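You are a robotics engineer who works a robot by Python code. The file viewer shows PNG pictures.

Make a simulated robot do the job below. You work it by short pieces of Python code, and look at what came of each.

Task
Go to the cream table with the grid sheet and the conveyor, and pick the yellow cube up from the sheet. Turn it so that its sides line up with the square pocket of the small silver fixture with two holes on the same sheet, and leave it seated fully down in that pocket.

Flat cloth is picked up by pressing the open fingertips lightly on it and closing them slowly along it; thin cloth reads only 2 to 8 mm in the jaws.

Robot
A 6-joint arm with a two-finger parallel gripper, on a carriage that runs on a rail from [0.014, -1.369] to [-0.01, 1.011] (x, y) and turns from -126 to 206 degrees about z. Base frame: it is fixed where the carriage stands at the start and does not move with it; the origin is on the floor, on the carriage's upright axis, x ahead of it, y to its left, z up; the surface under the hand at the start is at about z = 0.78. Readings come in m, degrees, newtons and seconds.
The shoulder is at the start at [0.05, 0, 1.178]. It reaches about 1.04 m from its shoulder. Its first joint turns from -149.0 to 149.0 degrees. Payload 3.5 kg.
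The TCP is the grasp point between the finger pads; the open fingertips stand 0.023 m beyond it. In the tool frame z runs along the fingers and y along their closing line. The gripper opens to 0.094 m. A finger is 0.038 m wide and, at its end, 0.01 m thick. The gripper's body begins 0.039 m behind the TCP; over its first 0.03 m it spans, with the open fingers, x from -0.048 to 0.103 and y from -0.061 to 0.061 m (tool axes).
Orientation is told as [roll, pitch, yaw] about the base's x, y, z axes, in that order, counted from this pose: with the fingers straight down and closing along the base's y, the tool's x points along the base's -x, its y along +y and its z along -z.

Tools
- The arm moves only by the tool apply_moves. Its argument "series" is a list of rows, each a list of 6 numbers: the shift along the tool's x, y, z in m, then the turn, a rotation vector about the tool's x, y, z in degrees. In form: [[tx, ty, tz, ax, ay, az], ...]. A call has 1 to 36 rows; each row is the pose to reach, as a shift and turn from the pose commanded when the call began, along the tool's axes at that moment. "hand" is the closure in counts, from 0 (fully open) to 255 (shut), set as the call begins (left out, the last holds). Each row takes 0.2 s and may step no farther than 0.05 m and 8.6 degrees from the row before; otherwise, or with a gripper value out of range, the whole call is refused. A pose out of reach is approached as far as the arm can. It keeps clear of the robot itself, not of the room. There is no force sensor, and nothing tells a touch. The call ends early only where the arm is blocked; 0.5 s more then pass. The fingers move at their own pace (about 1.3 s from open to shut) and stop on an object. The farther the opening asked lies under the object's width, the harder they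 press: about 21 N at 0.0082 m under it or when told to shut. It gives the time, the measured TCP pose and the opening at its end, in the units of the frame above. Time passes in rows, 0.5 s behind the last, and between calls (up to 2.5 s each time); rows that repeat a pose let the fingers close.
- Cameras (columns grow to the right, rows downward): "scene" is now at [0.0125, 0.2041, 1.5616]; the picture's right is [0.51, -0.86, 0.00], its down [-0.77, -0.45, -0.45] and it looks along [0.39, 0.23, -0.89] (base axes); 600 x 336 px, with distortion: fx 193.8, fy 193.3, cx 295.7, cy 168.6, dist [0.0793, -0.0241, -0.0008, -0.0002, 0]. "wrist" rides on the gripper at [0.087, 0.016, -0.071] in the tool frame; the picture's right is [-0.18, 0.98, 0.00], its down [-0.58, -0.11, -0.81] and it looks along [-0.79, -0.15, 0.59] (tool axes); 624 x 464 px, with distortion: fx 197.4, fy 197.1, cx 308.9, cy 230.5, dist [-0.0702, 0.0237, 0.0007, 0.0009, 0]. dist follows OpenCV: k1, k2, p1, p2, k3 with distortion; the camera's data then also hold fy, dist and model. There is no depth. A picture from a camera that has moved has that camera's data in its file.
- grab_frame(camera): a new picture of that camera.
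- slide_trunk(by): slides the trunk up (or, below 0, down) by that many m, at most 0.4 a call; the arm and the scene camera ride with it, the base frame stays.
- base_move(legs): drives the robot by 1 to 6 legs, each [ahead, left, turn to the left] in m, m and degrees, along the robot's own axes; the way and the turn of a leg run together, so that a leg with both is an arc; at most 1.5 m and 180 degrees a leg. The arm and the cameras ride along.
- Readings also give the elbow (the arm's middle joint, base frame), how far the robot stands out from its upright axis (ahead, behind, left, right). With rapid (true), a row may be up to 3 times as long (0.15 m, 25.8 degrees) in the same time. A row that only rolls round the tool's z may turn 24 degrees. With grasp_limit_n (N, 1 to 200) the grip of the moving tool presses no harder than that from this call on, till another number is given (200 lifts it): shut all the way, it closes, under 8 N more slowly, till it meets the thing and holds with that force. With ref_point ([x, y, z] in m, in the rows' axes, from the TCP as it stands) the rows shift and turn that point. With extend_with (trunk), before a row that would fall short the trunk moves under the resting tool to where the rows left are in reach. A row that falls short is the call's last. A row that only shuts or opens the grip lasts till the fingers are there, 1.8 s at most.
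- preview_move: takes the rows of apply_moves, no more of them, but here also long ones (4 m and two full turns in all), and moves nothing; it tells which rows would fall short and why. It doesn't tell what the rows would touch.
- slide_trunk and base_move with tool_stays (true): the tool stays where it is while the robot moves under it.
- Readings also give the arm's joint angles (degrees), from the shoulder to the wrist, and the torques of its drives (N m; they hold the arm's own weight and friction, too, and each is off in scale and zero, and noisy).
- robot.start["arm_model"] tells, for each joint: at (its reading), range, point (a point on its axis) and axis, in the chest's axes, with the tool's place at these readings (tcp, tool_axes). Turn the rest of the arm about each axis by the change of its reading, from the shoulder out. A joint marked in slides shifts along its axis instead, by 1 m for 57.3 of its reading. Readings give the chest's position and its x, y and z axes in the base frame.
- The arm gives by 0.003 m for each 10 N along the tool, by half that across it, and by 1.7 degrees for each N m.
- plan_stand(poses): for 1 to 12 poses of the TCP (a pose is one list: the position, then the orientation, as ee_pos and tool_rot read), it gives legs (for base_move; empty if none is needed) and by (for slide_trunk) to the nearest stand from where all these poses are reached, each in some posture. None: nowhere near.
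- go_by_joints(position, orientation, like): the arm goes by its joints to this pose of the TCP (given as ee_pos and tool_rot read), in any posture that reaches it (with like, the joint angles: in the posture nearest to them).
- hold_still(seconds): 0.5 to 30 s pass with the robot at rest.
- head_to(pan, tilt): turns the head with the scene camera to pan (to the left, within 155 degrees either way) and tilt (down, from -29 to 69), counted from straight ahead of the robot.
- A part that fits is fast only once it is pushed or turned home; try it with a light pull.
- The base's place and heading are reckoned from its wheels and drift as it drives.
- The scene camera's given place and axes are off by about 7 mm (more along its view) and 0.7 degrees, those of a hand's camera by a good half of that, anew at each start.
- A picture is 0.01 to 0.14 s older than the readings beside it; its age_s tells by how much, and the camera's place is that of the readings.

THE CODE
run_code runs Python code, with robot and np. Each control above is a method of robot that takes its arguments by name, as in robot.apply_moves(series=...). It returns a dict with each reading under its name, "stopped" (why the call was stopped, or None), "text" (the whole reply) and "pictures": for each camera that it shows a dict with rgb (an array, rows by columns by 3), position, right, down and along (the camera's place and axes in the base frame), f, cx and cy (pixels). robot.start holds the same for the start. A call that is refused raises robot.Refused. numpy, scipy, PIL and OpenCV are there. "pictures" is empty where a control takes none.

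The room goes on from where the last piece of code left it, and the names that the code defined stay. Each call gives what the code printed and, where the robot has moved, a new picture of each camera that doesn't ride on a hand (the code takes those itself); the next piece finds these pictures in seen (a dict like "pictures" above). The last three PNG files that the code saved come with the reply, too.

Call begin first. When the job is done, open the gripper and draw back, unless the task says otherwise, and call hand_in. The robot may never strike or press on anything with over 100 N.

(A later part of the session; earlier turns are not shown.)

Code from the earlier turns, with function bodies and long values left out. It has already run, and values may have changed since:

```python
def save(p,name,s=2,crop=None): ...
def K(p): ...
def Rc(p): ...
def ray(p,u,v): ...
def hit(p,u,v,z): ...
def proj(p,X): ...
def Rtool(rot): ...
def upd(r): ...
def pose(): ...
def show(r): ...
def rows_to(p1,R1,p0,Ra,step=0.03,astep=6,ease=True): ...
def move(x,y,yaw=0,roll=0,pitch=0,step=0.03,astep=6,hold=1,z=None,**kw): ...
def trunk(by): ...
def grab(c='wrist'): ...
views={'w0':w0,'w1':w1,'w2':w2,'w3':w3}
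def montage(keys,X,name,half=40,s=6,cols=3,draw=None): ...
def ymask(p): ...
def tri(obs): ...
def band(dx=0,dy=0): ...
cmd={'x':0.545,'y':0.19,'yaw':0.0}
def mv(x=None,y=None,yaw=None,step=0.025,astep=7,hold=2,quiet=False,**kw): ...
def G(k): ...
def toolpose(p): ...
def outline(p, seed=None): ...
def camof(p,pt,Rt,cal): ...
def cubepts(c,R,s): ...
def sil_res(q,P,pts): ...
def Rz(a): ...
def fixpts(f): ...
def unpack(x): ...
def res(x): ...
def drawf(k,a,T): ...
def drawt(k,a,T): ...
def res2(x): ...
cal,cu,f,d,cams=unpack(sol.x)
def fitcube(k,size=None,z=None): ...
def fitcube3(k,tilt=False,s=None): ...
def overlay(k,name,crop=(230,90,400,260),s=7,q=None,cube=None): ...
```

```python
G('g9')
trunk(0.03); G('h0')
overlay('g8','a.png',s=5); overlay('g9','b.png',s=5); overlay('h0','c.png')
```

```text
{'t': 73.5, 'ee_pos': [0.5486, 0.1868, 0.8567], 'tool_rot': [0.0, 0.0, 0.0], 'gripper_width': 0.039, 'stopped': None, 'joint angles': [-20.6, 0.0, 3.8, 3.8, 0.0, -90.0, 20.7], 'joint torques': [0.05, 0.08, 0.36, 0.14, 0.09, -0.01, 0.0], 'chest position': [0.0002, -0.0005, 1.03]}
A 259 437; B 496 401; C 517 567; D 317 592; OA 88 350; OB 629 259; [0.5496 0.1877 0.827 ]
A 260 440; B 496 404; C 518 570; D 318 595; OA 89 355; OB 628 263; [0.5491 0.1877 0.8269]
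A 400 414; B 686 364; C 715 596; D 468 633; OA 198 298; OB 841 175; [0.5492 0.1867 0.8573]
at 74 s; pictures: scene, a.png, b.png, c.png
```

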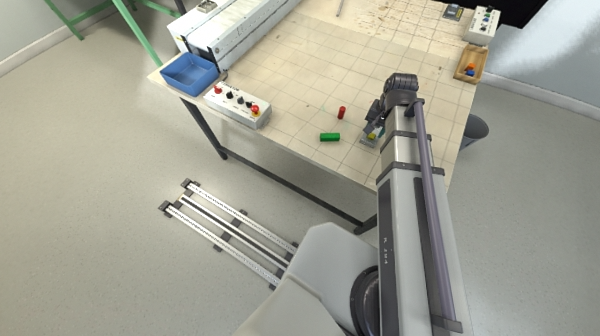

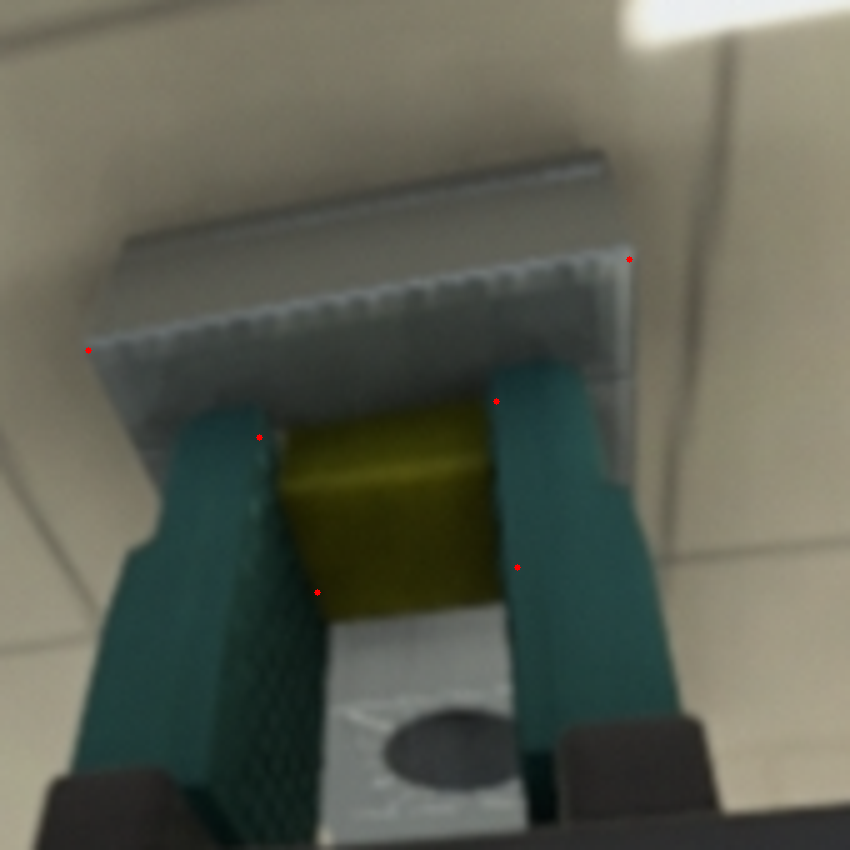

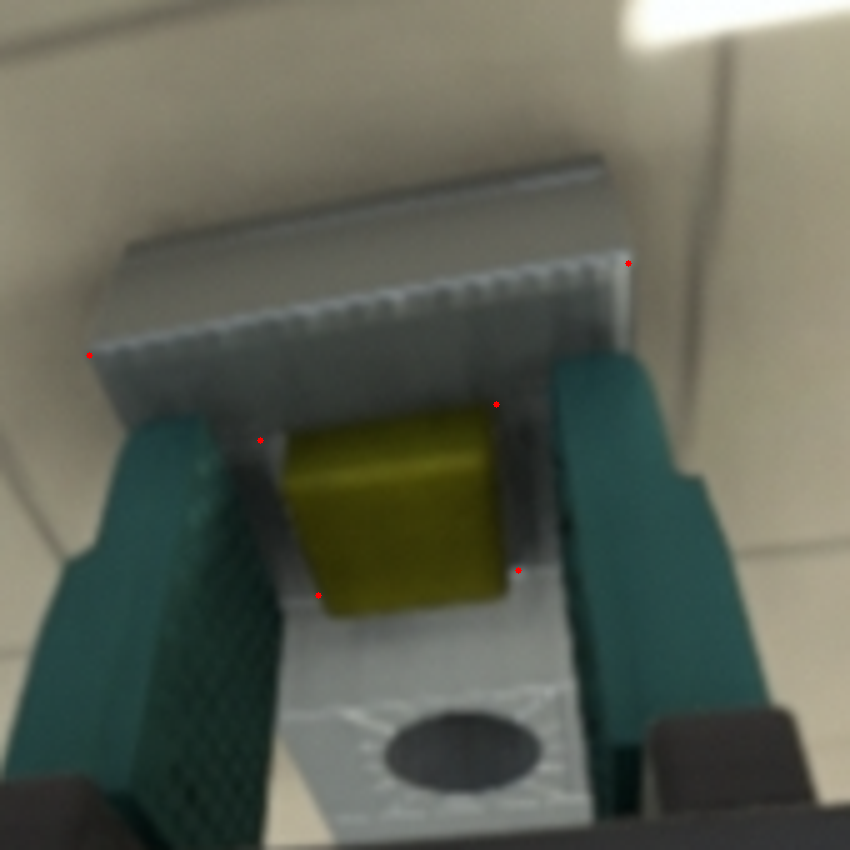

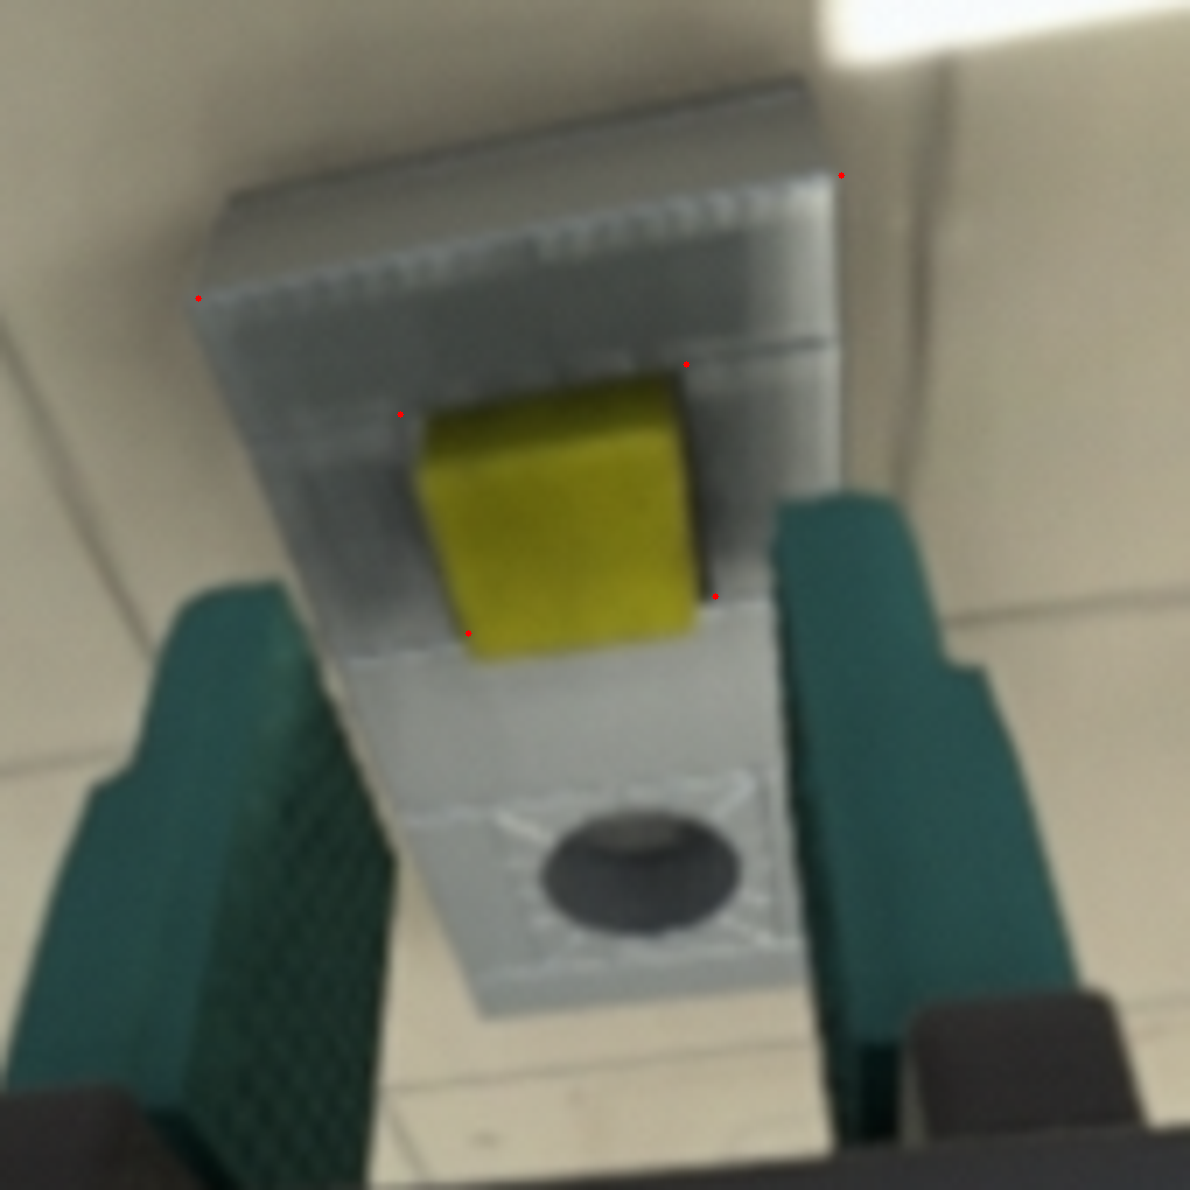

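```python
trunk(0.005)
cmd.update(x=0.549,y=0.187,yaw=0.0)
mv(0.545,0.187,0,hand=0,hold=5); G('h1')
mv(0.55,0.182,90); G('h2')
mv(0.55,0.192,-90); G('h3')
mv(0.55,0.187,-45); G('h4')
montage(['h1','h2','h3','h4'],[0.545,0.187,0.80],'m.png',half=60,s=6,cols=2)
```

```text
{'t': 74.1, 'ee_pos': [0.5494, 0.1874, 0.861], 'tool_rot': [0.0, 0.0, 0.0], 'gripper_width': 0.039, 'stopped': None, 'joint angles': [-20.6, 0.0, 3.8, 3.8, 0.0, -90.0, 20.7], 'joint torques': [0.06, 0.08, 0.01, 0.0, 0.05, -0.03, 0.0], 'chest position': [-0.0002, -0.0003, 1.0324]}
{'t': 75.4, 'ee_pos': [0.5448, 0.1881, 0.8623], 'tool_rot': [0.0, 0.0, 0.0], 'gripper_width': 0.0941, 'stopped': None, 'joint angles': [-20.8, 0.0, 3.7, 3.7, 0.0, -90.0, 20.9], 'joint torques': [0.05, 0.04, -0.16, -0.26, 0.06, -0.04, 0.0], 'chest position': [-0.0002, -0.0003, 1.0322]}
{'t': 78.5, 'ee_pos': [0.5513, 0.1823, 0.862], 'tool_rot': [0.3, -0.2, 89.8], 'gripper_width': 0.0941, 'stopped': None, 'joint angles': [-19.9, 0.0, 3.8, 3.8, 0.2, -90.2, -70.0], 'joint torques': [-0.29, 0.08, -0.38, -0.29, -0.02, 0.01, 0.02], 'chest position': [-0.0002, -0.0003, 1.0322]}
{'t': 84.2, 'ee_pos': [0.5515, 0.1923, 0.8616], 'tool_rot': [-0.3, -0.2, -89.9], 'gripper_width': 0.0941, 'stopped': None, 'joint angles': [-21.0, 0.0, 3.9, 3.9, 0.0, -90.3, 111.1], 'joint torques': [-0.2, 0.12, 0.16, 0.03, 0.05, 0.05, -0.03], 'chest position': [-0.0002, -0.0003, 1.0322]}
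{'t': 86.1, 'ee_pos': [0.5505, 0.187, 0.8614], 'tool_rot': [-0.2, -0.1, -45.1], 'gripper_width': 0.0941, 'stopped': None, 'joint angles': [-20.6, 0.0, 3.9, 3.9, -0.1, -90.1, 65.7], 'joint torques': [0.31, 0.1, 0.34, 0.13, 0.07, -0.07, 0.01], 'chest position': [-0.0002, -0.0003, 1.0322]}
at 86 s; pictures: scene, m.png
```

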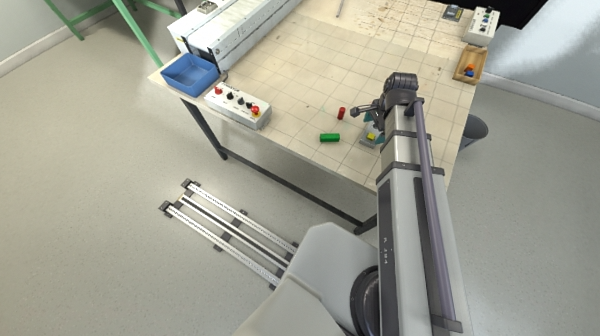

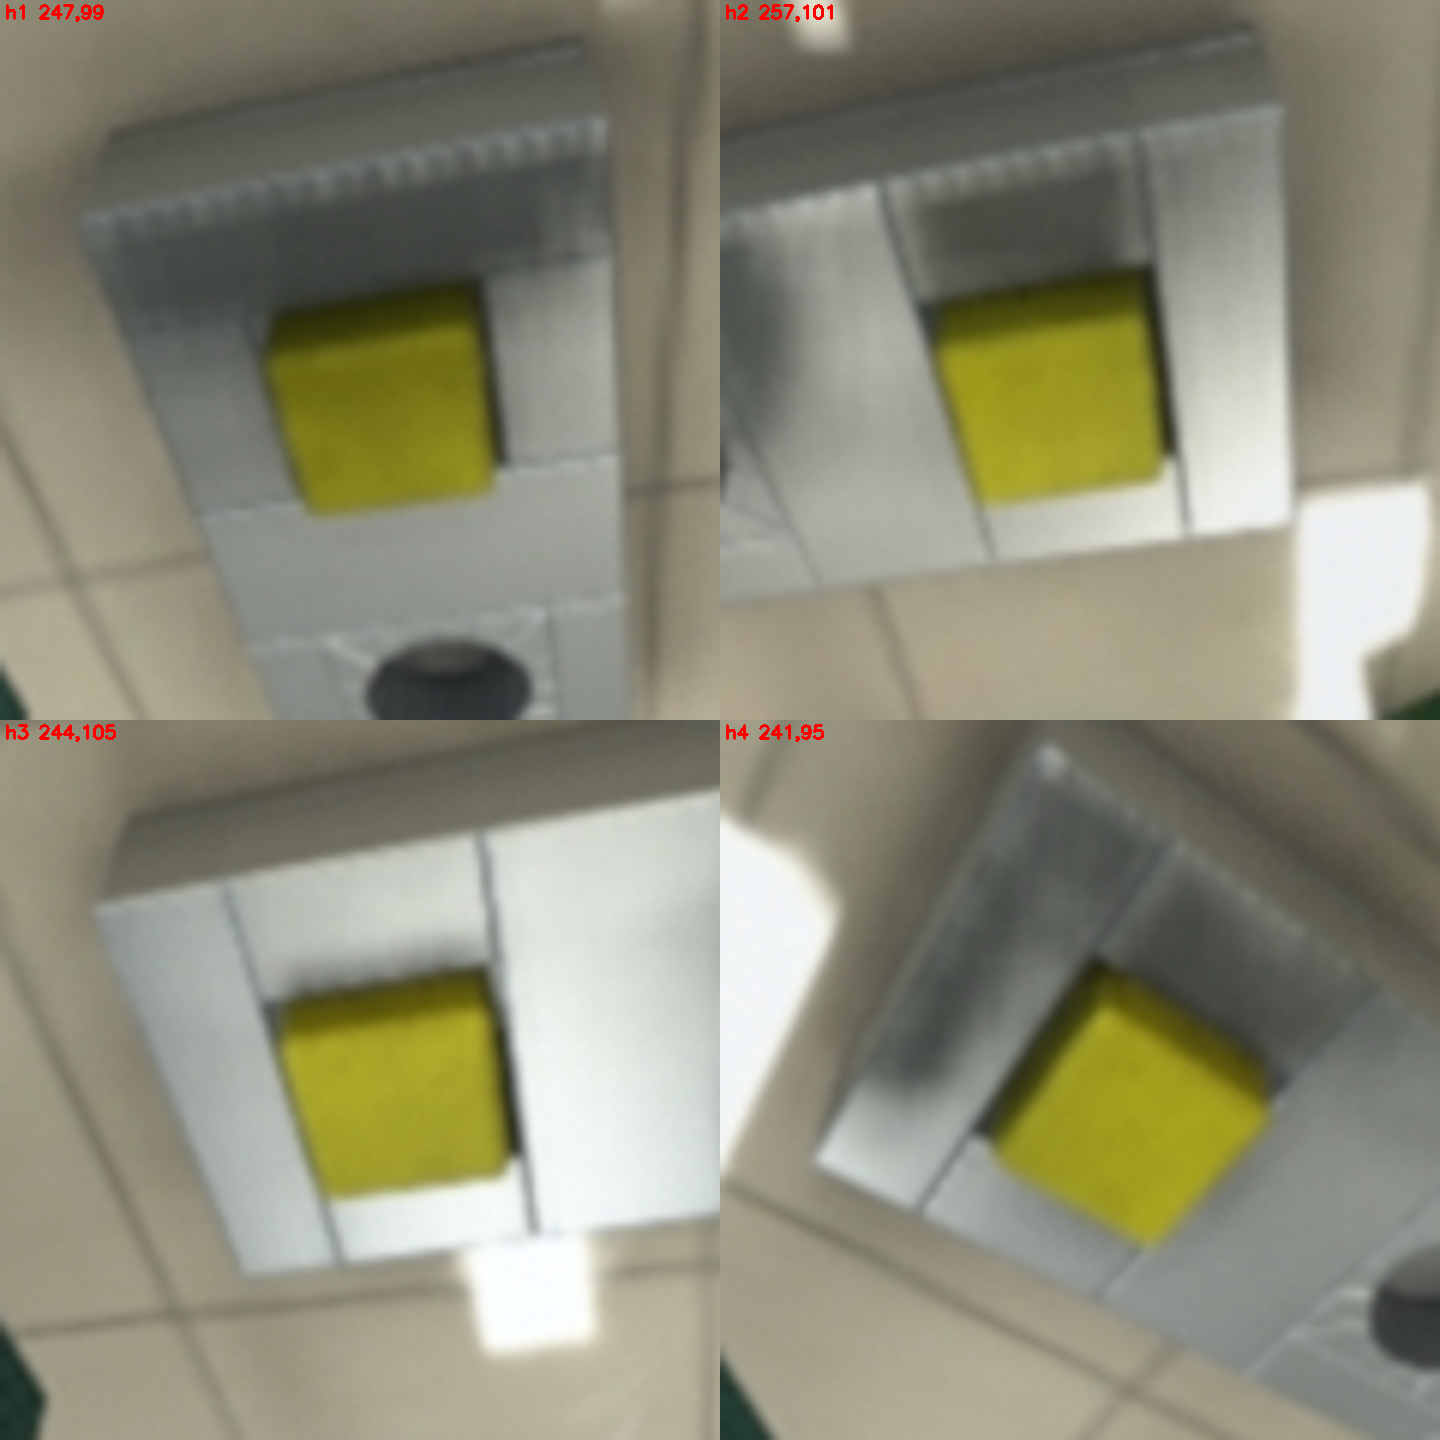

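```python
tl={'h1':(0,0,247,99),'h2':(720,0,257,101),'h3':(0,720,244,105),'h4':(720,720,241,95)}
an={'h1':dict(a=(266,358),b=(476,325),c=(495,492),d=(313,518),OA=(80,218),OB=(606,117)),
'h2':dict(a=(1142,318),d=(937,349),c=(986,507),b=(1163,480),OA=(1282,104),OB=(1292,523)),
'h3':dict(b=(280,1042),c=(493,1009),d=(511,1173),a=(330,1200),OB=(96,909),OA=(246,1276)),
'h4':dict(b=(1106,1004),c=(1274,1112),d=(1153,1251),a=(994,1154),OB=(1045,742),OA=(814,1163))}
cq={k:camof(views[k],*toolpose(views[k]),cal) for k in an}
for n in ['a','b','c','d','OA','OB']:
    X,rs=tri([(cq[k],np.array([tl[k][2]+(an[k][n][0]-tl[k][0]+.5)/6-.5,tl[k][3]+(an[k][n][1]-tl[k][1]+.5)/6-.5])) for k in an]); print(n,X.round(4),np.abs(rs).max())
mv(0.55,0.187,0,quiet=True)
trunk(0.15)
mv(0.42,0.30,0); G('z'); save(views['z'],'w.png',2)
```

```text
a [0.5377 0.1759 0.8113] 0.6
b [0.5378 0.2003 0.8114] 0.6
c [0.5619 0.2001 0.8116] 1.1
d [0.5619 0.1755 0.8117] 0.7
OA [0.5206 0.1579 0.8048] 1.2
OB [0.5202 0.2166 0.8049] 0.9
{'t': 90.1, 'ee_pos': [0.5518, 0.1863, 1.0115], 'tool_rot': [-0.1, -0.2, 0.0], 'gripper_width': 0.0941, 'stopped': None, 'joint angles': [-20.5, 0.0, 3.9, 3.9, -0.1, -89.9, 20.5], 'joint torques': [0.12, 0.1, -0.34, -0.31, 0.03, 0.0, -0.01], 'chest position': [-0.0, 0.0004, 1.1842]}
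{'t': 92.1, 'ee_pos': [0.4227, 0.3002, 1.0109], 'tool_rot': [-0.2, -0.3, 0.0], 'gripper_width': 0.0941, 'stopped': None, 'joint angles': [-39.0, 0.0, 2.2, 2.2, -0.2, -90.0, 39.0], 'joint torques': [0.26, 0.06, 0.51, 0.22, 0.15, -0.1, -0.03], 'chest position': [0.0001, 0.0003, 1.184]}
at 92 s; pictures: scene, w.png
```

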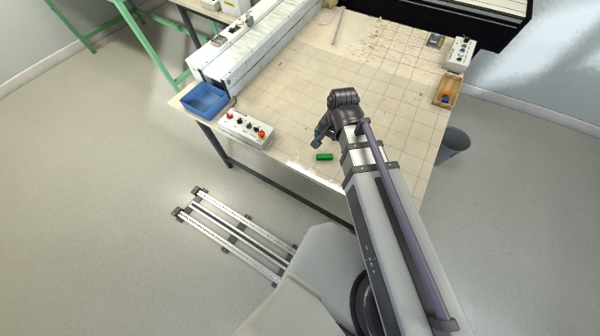

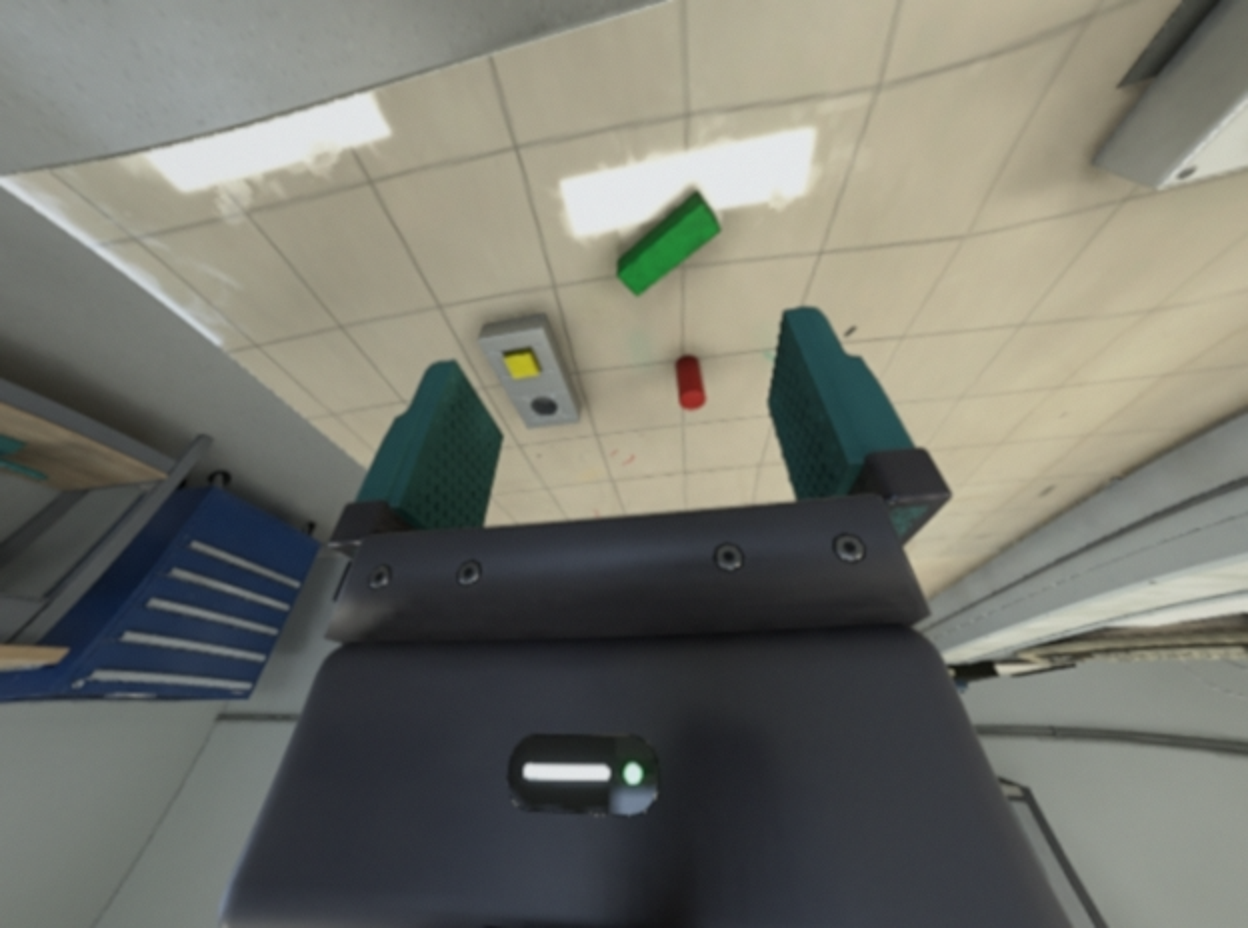

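Request:
hand_in()

```text
Handed in.
```

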